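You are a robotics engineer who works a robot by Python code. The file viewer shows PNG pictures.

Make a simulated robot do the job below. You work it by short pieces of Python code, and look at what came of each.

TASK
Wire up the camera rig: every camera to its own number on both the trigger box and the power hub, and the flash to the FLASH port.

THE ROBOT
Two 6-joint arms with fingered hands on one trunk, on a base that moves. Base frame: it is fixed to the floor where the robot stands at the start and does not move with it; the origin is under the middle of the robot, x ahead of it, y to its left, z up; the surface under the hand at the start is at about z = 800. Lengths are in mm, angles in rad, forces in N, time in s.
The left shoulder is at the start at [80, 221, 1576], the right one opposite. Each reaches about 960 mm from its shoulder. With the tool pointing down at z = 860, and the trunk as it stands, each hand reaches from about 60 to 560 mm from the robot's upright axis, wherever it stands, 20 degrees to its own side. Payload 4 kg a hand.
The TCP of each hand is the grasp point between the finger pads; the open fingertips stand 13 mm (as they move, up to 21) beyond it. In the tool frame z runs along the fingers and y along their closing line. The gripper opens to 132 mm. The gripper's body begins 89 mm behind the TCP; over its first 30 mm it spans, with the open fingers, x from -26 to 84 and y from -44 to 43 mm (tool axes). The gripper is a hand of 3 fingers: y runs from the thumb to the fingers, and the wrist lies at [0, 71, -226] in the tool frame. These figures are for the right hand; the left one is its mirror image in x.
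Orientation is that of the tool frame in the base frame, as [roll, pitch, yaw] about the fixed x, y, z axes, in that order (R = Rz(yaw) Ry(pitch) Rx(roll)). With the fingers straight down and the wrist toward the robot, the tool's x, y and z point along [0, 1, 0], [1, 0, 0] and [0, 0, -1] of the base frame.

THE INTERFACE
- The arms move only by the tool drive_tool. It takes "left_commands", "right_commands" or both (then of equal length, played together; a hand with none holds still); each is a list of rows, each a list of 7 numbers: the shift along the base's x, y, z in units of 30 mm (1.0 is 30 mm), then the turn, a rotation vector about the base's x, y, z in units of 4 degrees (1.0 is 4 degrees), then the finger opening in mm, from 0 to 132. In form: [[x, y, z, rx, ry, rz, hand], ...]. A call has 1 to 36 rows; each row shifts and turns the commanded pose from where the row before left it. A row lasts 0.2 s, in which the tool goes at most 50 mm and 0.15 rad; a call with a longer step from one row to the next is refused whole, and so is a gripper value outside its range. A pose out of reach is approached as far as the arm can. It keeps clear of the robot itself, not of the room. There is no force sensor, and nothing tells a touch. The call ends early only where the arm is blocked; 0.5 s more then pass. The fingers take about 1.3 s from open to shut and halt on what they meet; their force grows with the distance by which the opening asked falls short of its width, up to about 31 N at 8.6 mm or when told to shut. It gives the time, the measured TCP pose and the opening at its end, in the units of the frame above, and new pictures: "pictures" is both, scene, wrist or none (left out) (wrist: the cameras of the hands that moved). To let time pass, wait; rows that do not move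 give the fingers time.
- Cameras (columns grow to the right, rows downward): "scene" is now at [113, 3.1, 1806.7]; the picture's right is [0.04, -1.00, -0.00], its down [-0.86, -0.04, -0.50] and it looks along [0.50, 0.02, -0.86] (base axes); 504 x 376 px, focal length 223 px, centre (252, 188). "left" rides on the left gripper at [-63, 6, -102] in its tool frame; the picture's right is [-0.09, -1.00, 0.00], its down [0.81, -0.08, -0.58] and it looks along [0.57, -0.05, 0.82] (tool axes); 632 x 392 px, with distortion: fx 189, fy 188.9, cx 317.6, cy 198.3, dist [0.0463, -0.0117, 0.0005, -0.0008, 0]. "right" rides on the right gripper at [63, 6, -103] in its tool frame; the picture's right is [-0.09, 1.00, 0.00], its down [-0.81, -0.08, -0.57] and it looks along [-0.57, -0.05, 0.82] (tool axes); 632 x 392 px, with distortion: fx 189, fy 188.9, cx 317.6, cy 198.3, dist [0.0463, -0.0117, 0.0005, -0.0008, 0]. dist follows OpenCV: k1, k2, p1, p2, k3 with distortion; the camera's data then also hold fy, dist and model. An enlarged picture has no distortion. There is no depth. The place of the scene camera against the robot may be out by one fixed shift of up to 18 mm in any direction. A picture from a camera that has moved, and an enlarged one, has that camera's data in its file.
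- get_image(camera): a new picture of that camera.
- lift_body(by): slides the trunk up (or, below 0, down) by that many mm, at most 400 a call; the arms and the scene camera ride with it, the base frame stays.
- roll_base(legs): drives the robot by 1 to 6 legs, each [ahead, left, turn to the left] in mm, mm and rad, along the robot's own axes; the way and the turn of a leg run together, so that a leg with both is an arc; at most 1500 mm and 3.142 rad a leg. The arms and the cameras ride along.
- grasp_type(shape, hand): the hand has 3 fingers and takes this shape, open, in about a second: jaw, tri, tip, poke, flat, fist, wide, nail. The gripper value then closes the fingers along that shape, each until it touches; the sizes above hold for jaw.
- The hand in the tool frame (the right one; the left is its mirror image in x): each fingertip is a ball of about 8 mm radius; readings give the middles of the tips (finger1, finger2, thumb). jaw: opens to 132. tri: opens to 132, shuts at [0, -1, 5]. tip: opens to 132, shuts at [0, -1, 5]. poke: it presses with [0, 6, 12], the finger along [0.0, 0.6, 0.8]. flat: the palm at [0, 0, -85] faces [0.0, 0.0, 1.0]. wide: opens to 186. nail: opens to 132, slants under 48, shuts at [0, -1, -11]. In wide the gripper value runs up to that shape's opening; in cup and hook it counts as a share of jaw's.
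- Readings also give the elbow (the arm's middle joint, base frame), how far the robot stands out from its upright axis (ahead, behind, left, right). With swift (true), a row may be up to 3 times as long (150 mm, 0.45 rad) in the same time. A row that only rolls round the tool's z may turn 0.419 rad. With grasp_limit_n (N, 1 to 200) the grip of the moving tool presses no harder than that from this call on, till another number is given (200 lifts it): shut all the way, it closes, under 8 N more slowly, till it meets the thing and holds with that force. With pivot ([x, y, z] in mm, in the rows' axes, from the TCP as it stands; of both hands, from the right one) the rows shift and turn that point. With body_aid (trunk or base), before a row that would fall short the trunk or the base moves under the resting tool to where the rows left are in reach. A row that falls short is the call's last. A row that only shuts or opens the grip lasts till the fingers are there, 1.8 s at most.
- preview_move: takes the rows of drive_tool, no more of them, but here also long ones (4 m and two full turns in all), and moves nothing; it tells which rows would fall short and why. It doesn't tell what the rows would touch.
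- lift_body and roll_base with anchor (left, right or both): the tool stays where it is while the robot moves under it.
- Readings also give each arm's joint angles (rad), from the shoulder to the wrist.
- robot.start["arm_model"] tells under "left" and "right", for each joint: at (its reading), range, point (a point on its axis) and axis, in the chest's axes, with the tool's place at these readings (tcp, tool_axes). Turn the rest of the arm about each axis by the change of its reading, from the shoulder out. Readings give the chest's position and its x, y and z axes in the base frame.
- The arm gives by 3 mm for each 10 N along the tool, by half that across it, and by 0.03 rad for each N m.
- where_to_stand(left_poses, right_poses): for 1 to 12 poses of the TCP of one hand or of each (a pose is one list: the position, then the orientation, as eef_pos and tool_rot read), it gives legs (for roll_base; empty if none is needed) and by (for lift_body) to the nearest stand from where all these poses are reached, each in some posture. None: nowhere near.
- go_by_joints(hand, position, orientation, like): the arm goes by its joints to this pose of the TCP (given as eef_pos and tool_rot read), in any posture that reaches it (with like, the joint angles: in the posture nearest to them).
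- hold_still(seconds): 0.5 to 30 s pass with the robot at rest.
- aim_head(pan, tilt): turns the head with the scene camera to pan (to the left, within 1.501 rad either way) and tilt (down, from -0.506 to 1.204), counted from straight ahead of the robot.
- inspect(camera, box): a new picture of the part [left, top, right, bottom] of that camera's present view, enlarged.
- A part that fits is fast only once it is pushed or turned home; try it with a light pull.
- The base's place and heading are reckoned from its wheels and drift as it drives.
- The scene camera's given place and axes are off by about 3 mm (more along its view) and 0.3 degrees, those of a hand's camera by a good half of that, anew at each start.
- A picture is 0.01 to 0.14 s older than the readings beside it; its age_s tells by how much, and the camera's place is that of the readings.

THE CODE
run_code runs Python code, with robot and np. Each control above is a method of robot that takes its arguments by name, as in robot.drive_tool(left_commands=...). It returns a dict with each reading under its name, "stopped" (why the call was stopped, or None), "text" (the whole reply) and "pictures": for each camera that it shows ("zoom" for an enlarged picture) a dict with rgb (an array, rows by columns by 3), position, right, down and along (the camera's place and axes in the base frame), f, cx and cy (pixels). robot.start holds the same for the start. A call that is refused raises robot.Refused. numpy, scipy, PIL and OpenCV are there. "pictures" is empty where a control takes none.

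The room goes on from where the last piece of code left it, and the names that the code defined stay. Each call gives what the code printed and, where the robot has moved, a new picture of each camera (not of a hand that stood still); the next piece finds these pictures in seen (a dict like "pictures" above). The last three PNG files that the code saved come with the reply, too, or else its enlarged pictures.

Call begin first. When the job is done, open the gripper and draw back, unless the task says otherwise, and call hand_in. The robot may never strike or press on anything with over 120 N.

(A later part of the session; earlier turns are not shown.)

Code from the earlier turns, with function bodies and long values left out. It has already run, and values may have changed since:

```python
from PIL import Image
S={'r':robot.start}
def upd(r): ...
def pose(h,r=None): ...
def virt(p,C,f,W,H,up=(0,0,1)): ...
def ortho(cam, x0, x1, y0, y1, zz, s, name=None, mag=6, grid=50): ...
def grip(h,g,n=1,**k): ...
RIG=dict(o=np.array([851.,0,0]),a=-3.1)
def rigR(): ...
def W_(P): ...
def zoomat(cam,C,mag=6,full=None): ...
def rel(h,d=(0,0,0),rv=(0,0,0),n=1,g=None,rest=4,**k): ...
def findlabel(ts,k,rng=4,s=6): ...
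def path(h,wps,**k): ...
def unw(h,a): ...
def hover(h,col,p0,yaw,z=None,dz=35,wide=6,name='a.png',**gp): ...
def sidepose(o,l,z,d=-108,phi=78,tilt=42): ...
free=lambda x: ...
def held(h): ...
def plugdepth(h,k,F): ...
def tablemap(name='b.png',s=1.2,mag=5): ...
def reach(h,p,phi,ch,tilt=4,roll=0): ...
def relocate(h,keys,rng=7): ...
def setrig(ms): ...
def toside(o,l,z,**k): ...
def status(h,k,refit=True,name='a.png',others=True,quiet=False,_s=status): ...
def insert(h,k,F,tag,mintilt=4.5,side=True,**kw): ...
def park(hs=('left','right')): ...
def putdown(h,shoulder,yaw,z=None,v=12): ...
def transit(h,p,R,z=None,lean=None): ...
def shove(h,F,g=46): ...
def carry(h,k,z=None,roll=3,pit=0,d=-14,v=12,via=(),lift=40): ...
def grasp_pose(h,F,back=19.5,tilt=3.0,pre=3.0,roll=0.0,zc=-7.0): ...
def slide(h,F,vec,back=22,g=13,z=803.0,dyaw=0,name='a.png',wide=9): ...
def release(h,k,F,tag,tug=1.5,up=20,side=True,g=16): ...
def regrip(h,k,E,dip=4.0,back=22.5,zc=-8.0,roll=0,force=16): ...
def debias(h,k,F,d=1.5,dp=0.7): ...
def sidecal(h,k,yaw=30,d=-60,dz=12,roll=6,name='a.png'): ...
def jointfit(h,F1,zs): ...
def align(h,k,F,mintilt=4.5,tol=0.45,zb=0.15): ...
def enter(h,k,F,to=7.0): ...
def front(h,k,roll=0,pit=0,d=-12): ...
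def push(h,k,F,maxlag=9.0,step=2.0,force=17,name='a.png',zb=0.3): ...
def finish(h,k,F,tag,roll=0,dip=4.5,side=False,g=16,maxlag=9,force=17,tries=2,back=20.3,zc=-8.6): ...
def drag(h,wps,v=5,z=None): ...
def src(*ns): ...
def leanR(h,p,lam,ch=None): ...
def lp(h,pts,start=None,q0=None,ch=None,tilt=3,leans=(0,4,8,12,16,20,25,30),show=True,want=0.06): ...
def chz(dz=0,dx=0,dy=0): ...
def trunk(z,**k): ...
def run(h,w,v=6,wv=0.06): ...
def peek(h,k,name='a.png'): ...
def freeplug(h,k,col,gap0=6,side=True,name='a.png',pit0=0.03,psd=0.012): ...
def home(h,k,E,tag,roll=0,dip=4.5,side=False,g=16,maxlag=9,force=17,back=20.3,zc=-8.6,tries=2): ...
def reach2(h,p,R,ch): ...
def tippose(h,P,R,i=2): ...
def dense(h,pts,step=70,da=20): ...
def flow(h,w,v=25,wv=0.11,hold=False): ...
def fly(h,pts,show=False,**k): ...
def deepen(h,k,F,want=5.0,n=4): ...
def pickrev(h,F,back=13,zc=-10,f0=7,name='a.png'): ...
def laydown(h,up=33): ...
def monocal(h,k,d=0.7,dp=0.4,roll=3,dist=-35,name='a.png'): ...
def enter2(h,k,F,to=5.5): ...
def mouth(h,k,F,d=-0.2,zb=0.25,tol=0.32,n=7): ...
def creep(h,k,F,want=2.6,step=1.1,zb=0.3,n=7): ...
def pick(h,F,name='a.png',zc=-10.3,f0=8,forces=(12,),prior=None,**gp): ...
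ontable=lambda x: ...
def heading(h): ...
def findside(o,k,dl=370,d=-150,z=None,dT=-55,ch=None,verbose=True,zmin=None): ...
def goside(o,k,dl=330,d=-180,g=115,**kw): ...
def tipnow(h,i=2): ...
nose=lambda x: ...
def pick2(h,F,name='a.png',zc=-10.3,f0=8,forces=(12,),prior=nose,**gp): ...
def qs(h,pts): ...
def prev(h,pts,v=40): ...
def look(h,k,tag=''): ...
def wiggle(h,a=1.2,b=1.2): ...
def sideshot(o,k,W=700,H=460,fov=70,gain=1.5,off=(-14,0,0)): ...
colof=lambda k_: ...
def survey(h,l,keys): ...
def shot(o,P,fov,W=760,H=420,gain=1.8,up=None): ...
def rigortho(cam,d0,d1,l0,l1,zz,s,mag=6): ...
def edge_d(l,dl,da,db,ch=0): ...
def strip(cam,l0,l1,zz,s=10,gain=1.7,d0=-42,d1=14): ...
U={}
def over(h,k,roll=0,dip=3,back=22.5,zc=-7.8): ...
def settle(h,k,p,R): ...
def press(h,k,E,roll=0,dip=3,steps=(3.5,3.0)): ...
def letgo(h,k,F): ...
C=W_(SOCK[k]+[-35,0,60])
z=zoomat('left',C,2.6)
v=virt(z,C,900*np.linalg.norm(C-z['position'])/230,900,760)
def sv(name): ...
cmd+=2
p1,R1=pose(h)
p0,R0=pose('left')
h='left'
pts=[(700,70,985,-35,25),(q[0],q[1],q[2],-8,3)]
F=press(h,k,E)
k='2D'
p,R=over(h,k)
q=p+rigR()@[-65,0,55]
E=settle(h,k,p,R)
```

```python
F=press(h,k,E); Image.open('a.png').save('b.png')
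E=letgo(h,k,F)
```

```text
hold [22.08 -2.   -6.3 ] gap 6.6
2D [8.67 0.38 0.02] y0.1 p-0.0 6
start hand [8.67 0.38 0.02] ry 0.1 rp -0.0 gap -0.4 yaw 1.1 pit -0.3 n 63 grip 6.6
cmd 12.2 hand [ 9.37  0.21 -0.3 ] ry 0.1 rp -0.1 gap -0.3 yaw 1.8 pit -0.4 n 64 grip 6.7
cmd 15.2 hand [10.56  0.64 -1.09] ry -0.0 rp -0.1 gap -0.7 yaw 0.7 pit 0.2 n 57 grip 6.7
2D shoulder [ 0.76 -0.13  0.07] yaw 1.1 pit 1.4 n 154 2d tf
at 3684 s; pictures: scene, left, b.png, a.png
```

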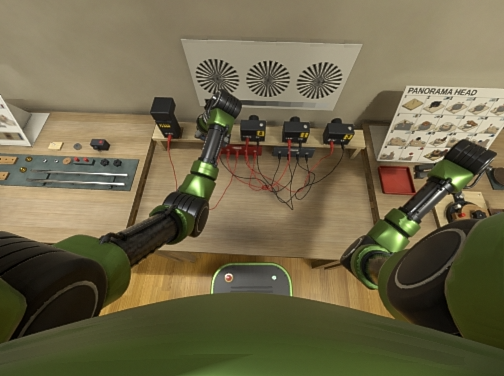

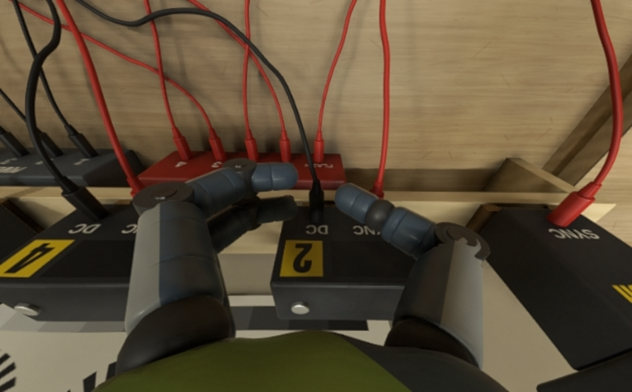

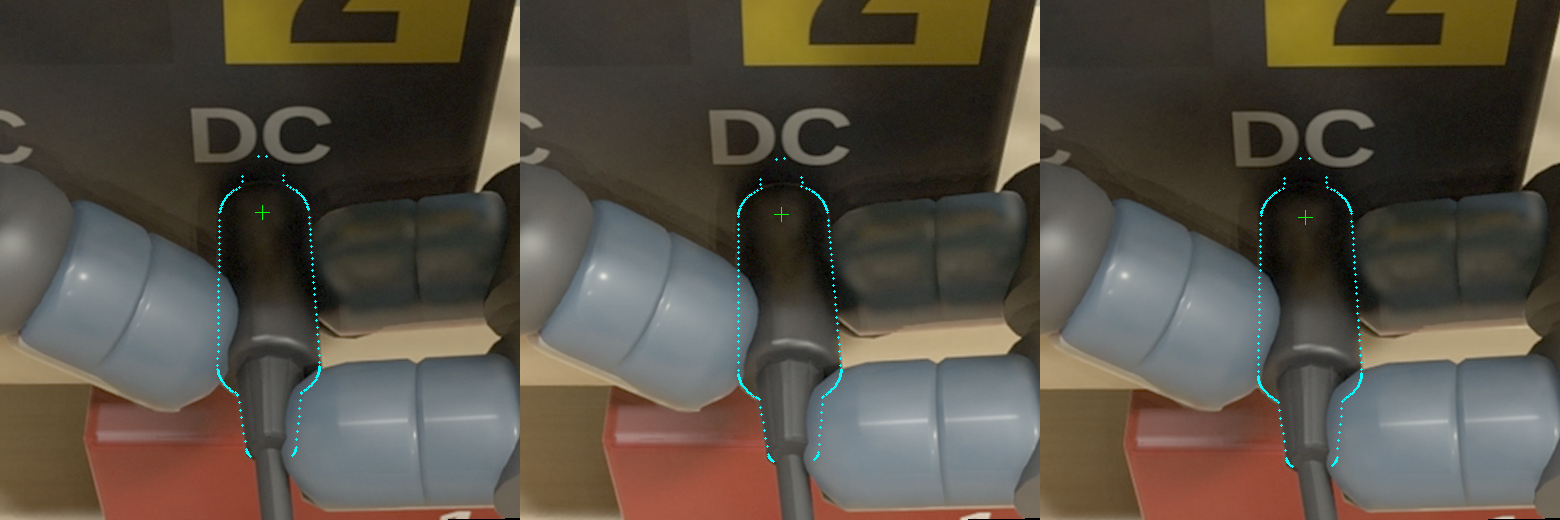

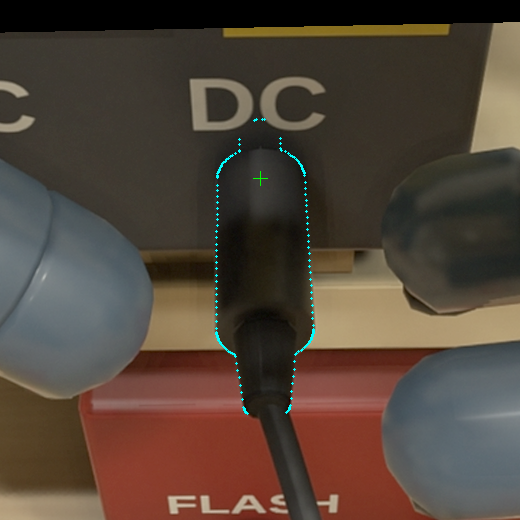

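```python
q=pose(h)[0]; fly(h,[(q[0]-50,q[1]+5,q[2]+40,-8,6)])
trunk(1580,anchor='left')
fly(h,[(*W_([-100,208,0])[:2],1045,RIG['a'],0),(*W_([0,208,0])[:2],1045,RIG['a'],0)],v=20); U['2']=strip('left',165,240,925.5,gain=1.4)
fly(h,[(*W_([0,118,0])[:2],1045,RIG['a'],0)],v=18); U['T']=strip('left',5,200,822.5,s=8,gain=1.4)
fly(h,[(*W_([0,38,0])[:2],1045,RIG['a'],0)],v=18); U['4']=strip('left',-5,70,925.5,gain=1.4)
fly(h,[(*W_([-110,120,0])[:2],1045,RIG['a'],0)],v=20); park(['left'])
h='right'
fly(h,[(*W_([-110,-313,0])[:2],1050,RIG['a'],0),(*W_([0,-313,0])[:2],1045,RIG['a'],0)],v=20); U['3']=strip('right',-345,-270,925.5)
fly(h,[(*W_([0,-215,0])[:2],1045,RIG['a'],0)],v=18); U['P']=strip('right',-245,-50,822.5,s=8,gain=2.0)
fly(h,[(*W_([0,-143,0])[:2],1045,RIG['a'],0)],v=18); U['1']=strip('right',-175,-100,925.5)
fly(h,[(*W_([-110,-200,0])[:2],1045,RIG['a'],0)],v=20); park(['right'])
Image.fromarray(np.vstack([np.hstack([U['2'],U['4']]),np.hstack([U['1'],U['3']])])).save('a.png'); Image.fromarray(np.vstack([U['T'],U['P']])).save('b.png')
M=tablemap('c.png',1.45,mag=6)
```

```text
chest [206.4, 45.8, 1580.1]
at 3733 s; pictures: scene, right, left, a.png, b.png, c.png
```

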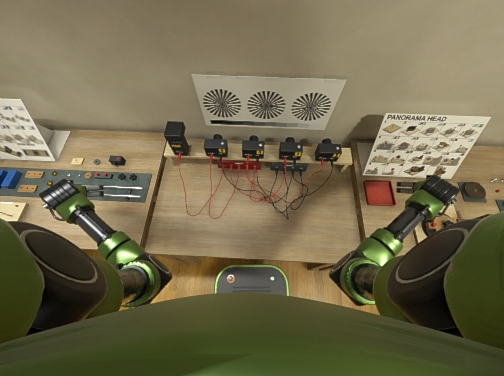

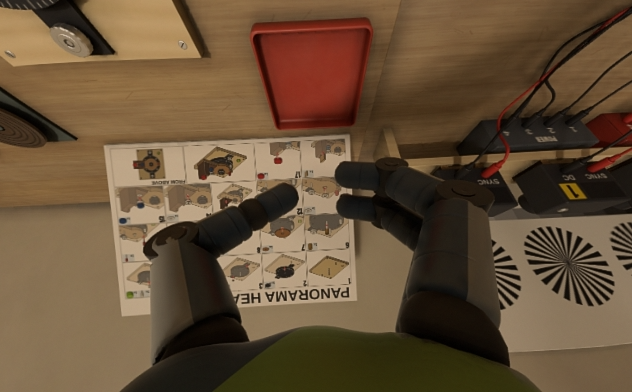

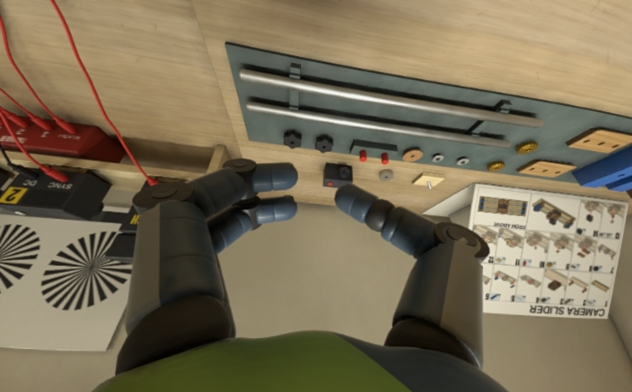

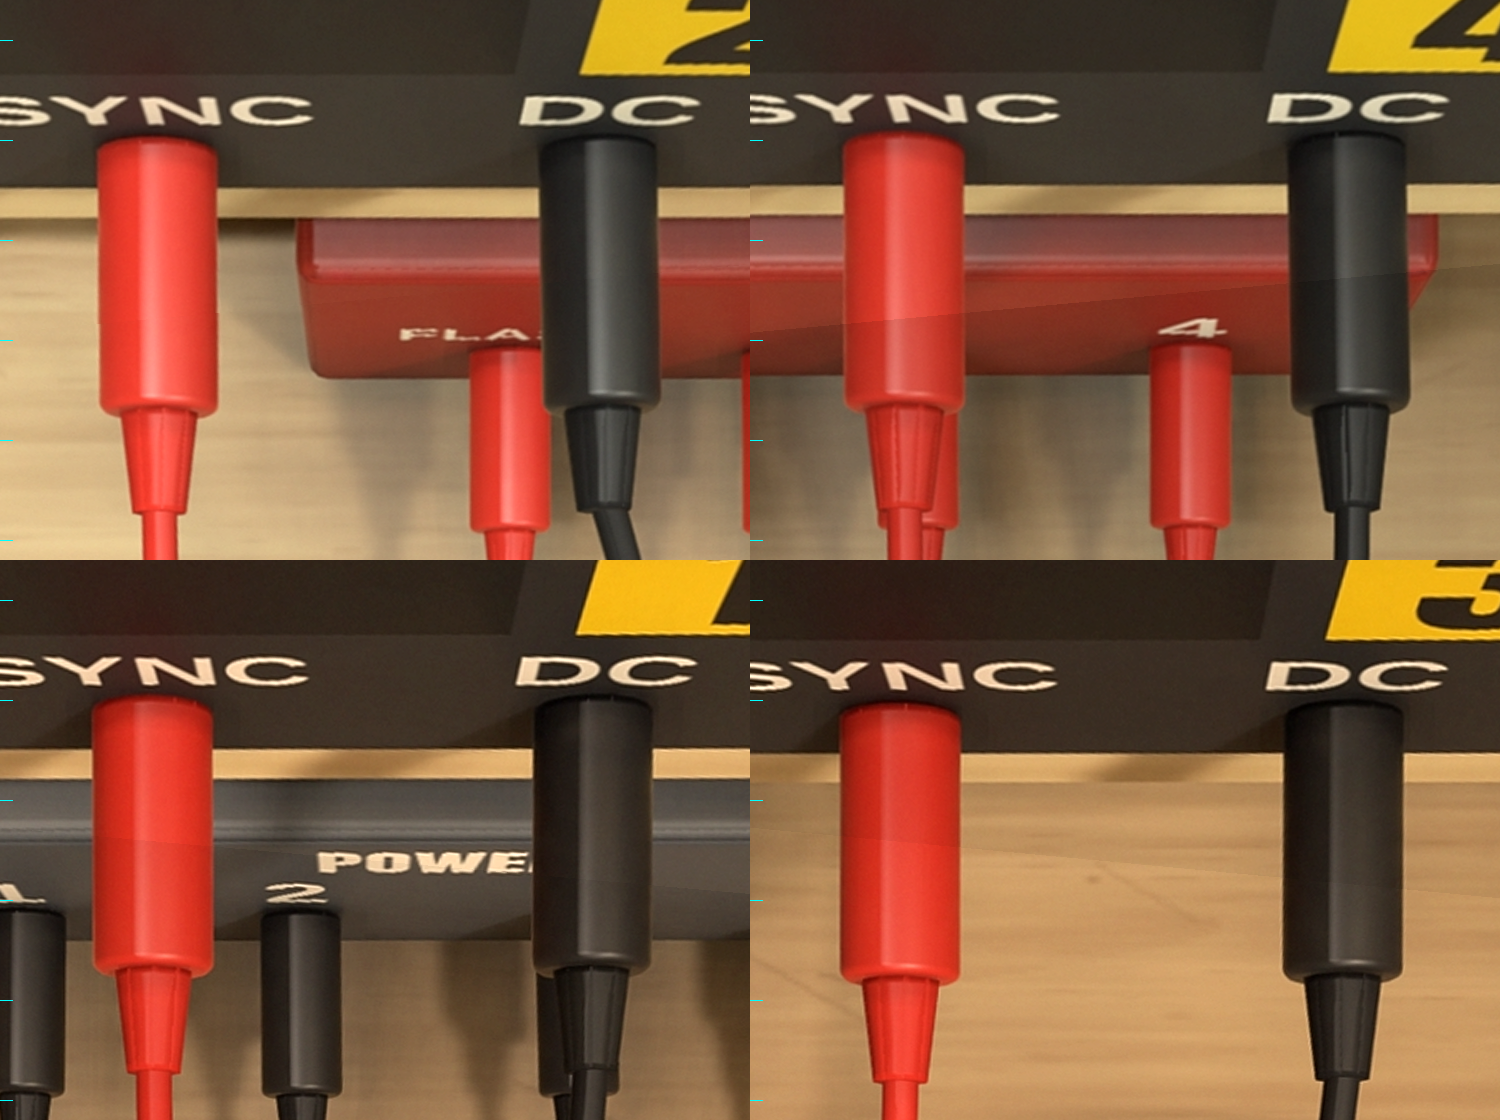

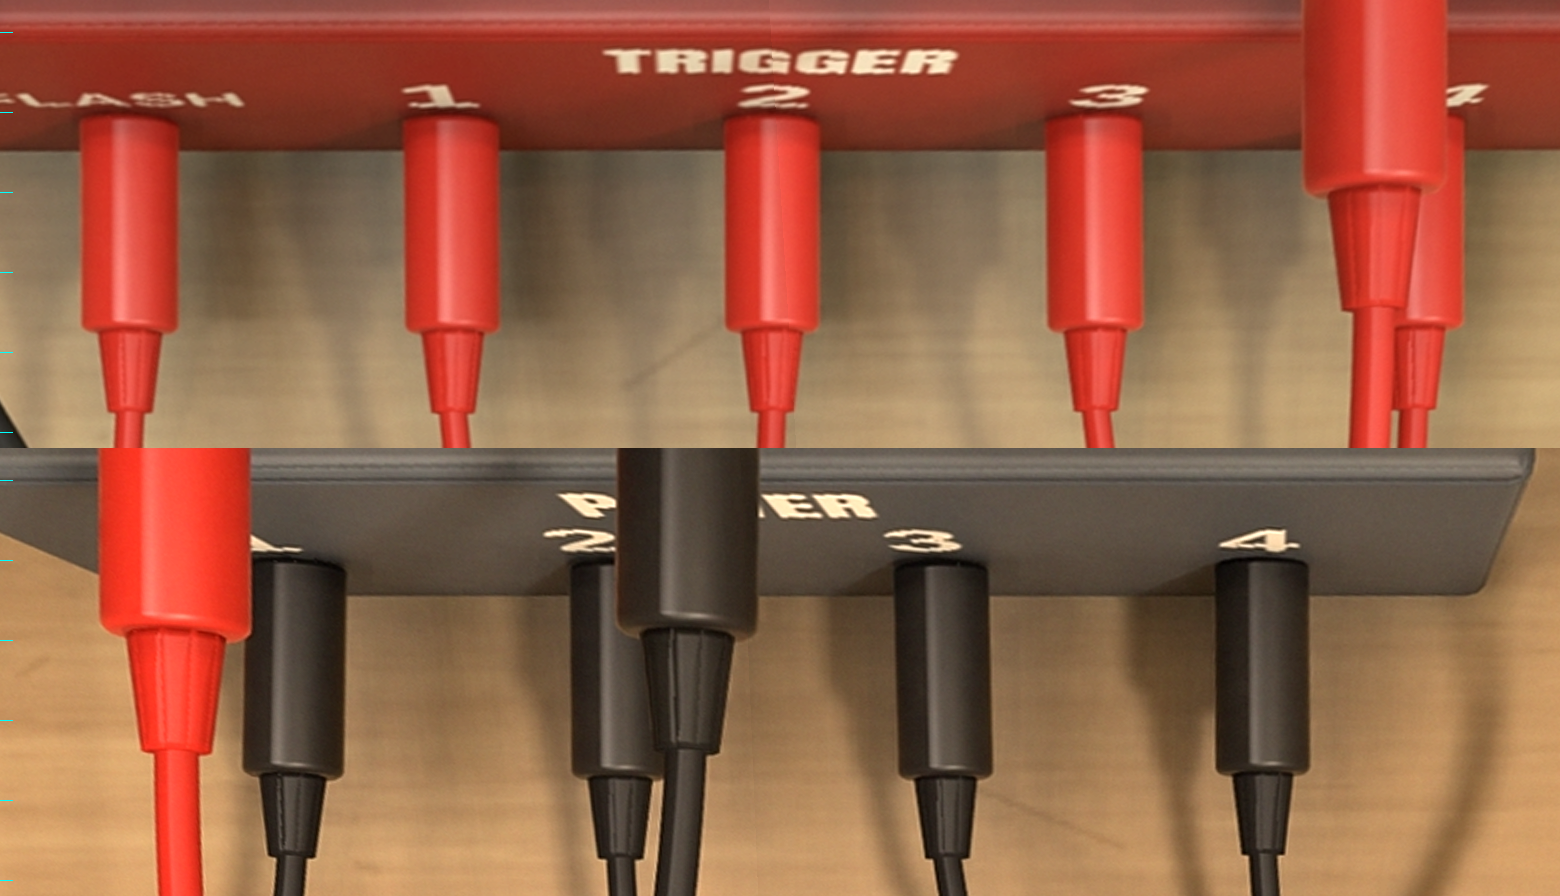

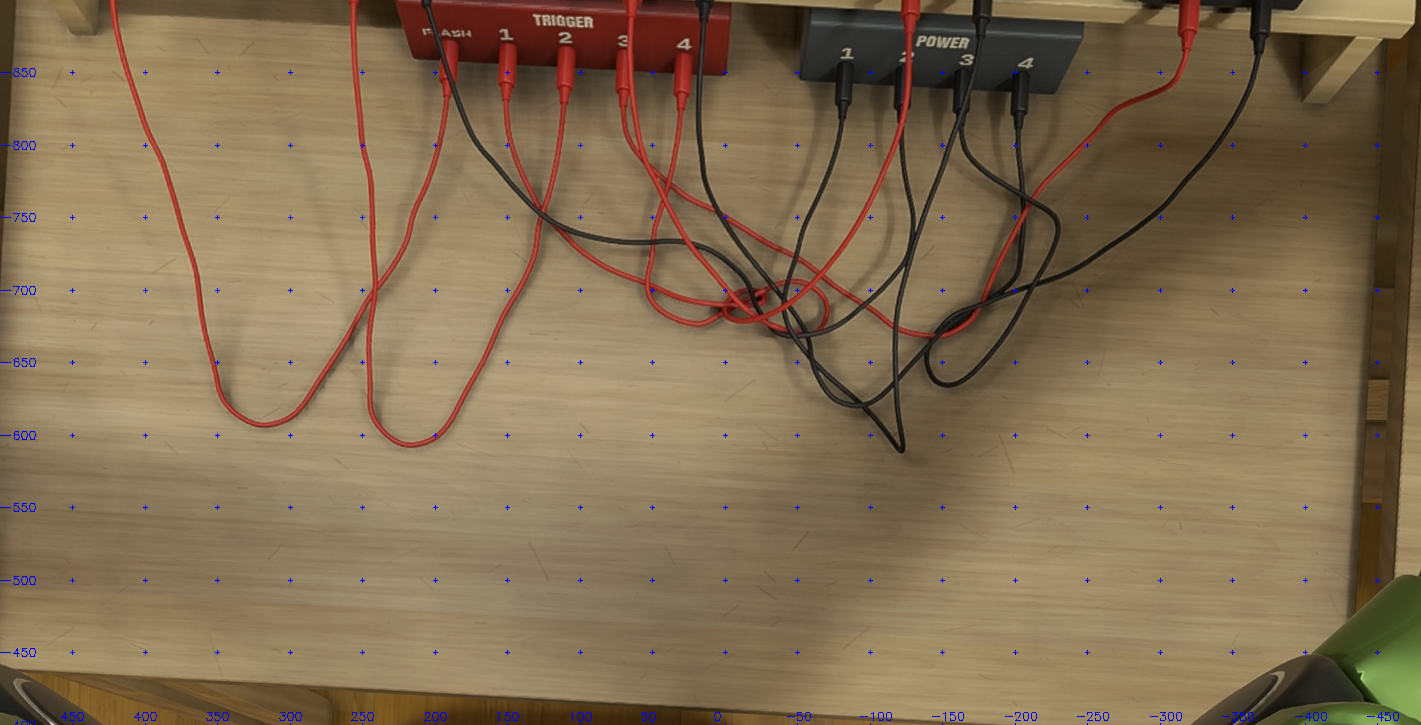

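```python
h='right'
fly(h,[(640,-330,980,0,8),(700,-215,900,0,3)],show=True)
o=ortho('right',610,780,-260,-80,812,6,'a.png',mag=3.2,grid=0)
fly(h,[(660,-300,900,55,25)],show=True)
C=np.array([675,-160,815.]); z=zoomat(h,C,3); v=virt(z,C,1000*np.linalg.norm(C-z['position'])/130,1000,700); Image.fromarray(np.clip(v['rgb']*1.5,0,255).astype(np.uint8)).save('b.png')
```

```text
lean/marg/elbow 0/0.71/e1.6 0/0.68/e1.7 0/0.65/e1.8 0/0.62/e1.8 0/0.58/e1.7 0/0.55/e1.5 0/0.54/e1.3
lean/marg/elbow 0/0.69/e1.5 0/0.80/e1.6 0/-0.18/e1.5
path bad {'q': array([ 0.54, -0.14,  0.  ,  1.52,  0.47, -0.68, -3.18]), 'marg': np.float64(-0.18), 'err': np.float64(0.0), 'minw': np.float64(0.63)}
Traceback (most recent call last):
  File "code353", line 4, in <module>
    fly(h,[(660,-300,900,55,25)],show=True)
    ~~~^^^^^^^^^^^^^^^^^^^^^^^^^^^^^^^^^^^^
  File "code161", line 25, in fly
    w=lp(h,dense(h,pts),leans=LE,show=show); flow(h,w,**k); return w
                                             ~~~~^^^^^^^^^
  File "code161", line 11, in flow
    if c['err']>1 or c['marg']<0.02: print('path bad',c); raise Short()
                                                          ^^^^^^^^^^^^^
Short
at 3740 s; pictures: scene, right, a.png
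```

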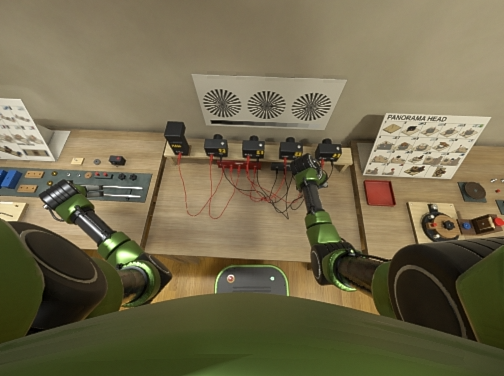

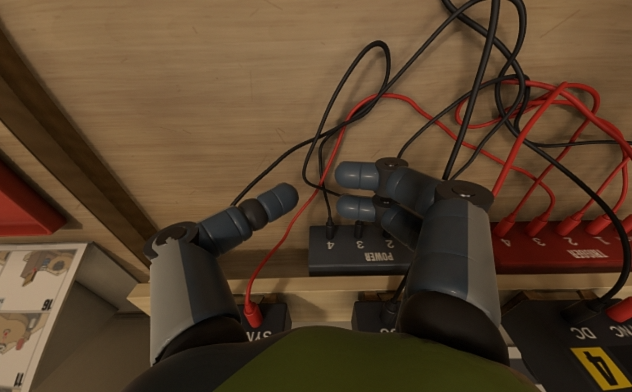

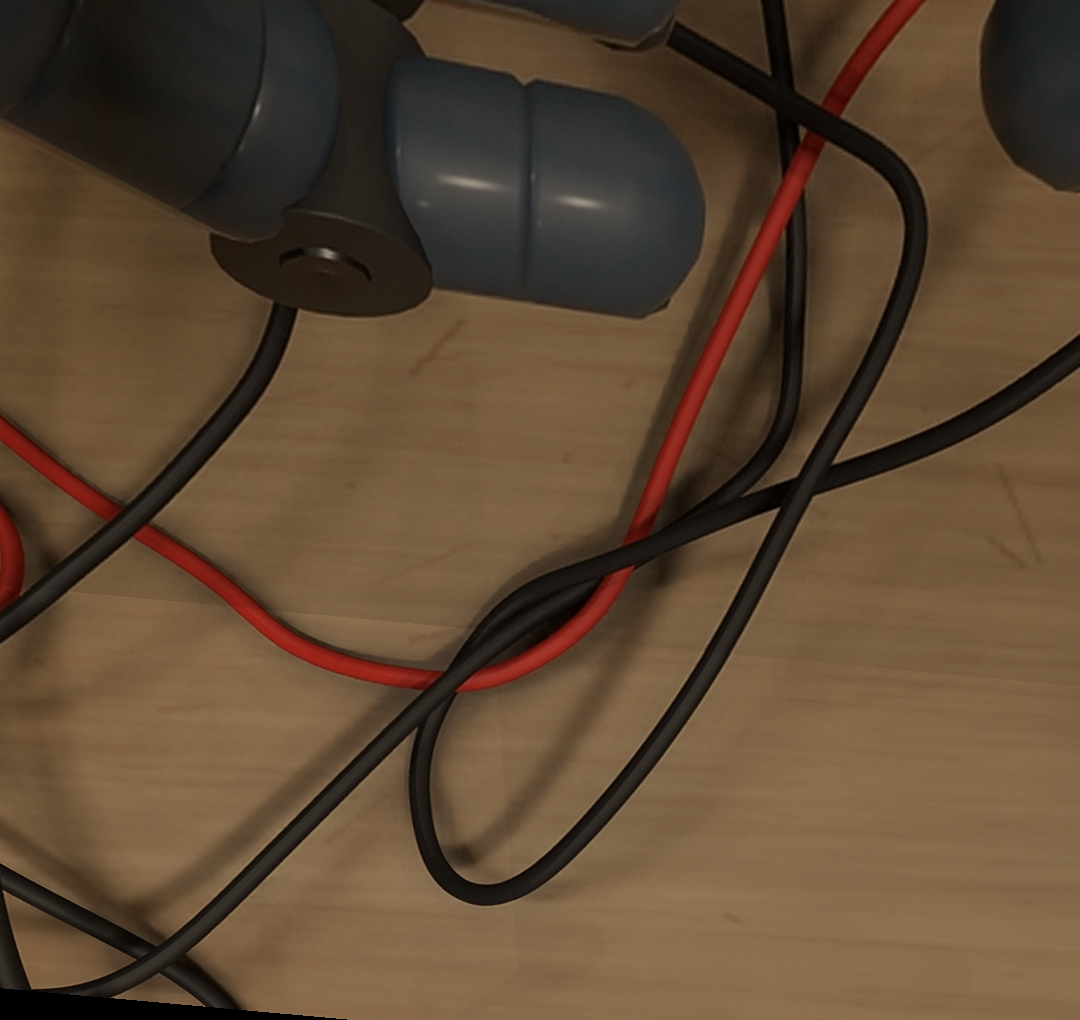

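```python
fly('right',[(660,-260,980,0,10)]); park(['right'])
for hh in ('left','right'):
    sg=1 if hh=='left' else -1
    fly(hh,[(560,45+sg*560,1100,0,28)]); grip(hh,132,6)
upd(robot.hold_still(seconds=2))
print(pose('left')[0],pose('right')[0],S['r']['left_finger_gap'],S['r']['right_finger_gap'])
z=robot.inspect(camera='scene',box=[150,105,360,262])['pictures']['zoom']; Image.fromarray(z['rgb']).resize((1260,940),Image.LANCZOS).save('a.png')
o=ortho('scene',760,1000,-400,450,925,1.7,'b.png',mag=6,grid=0)
```

```text
[ 559.9  605.2 1099.6] [ 558.6 -517.5 1098.2] 131.5 131.5
at 3761 s; pictures: scene, right, left, a.png, b.png
```

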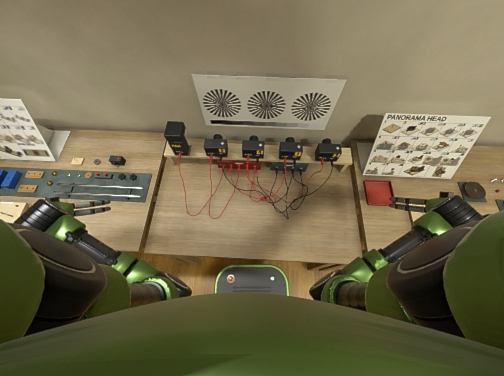

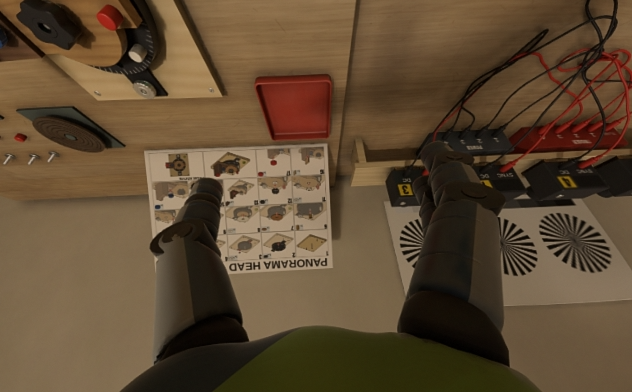

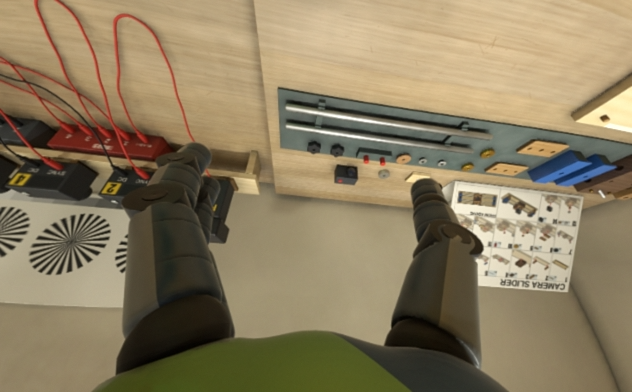

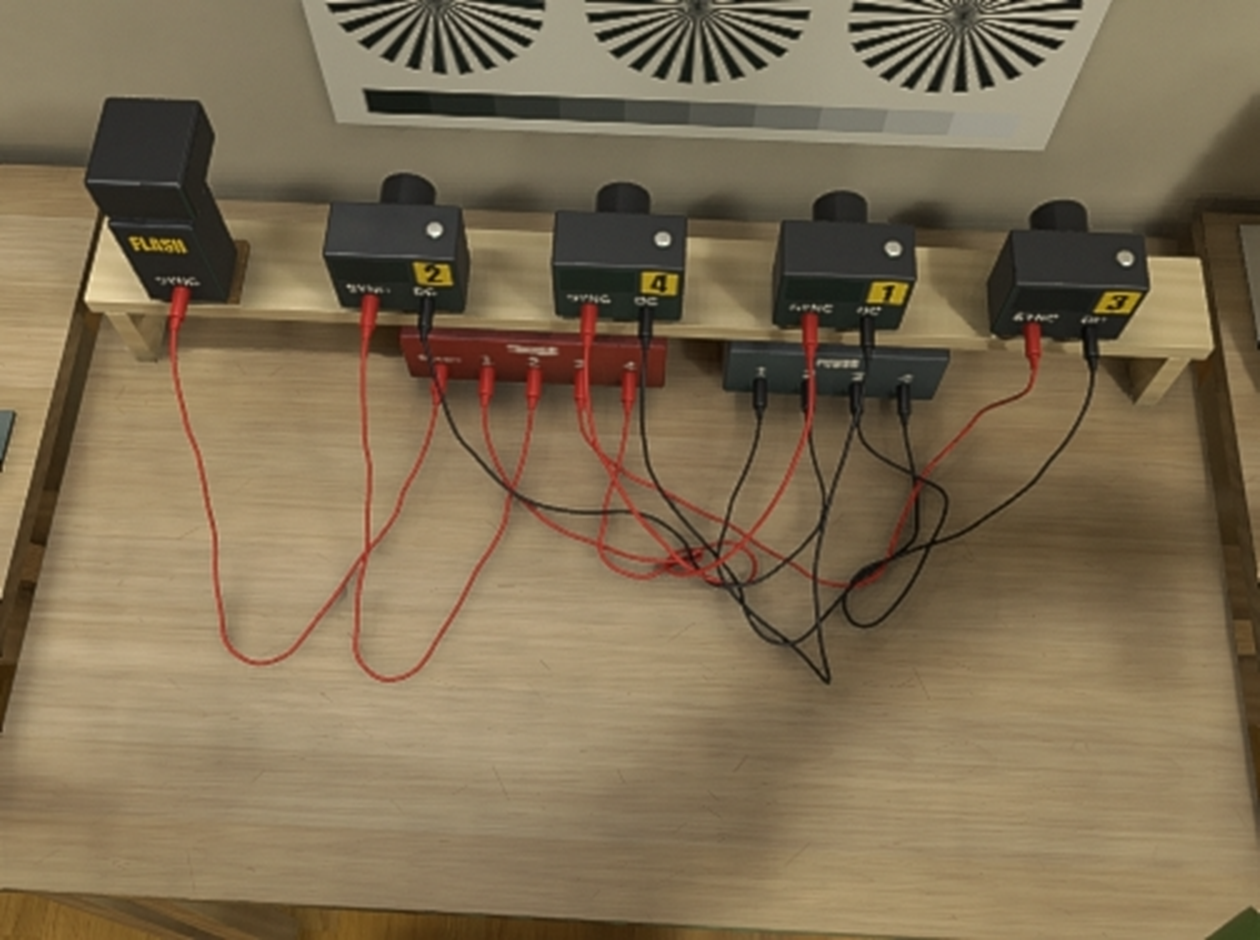

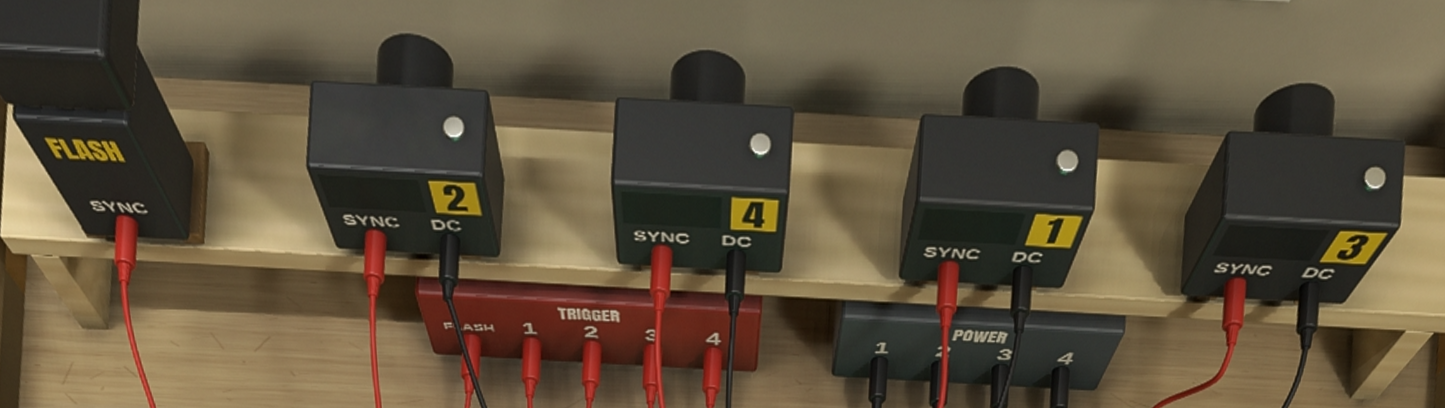

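Request:
hand_in()

```text
Handed in.
```

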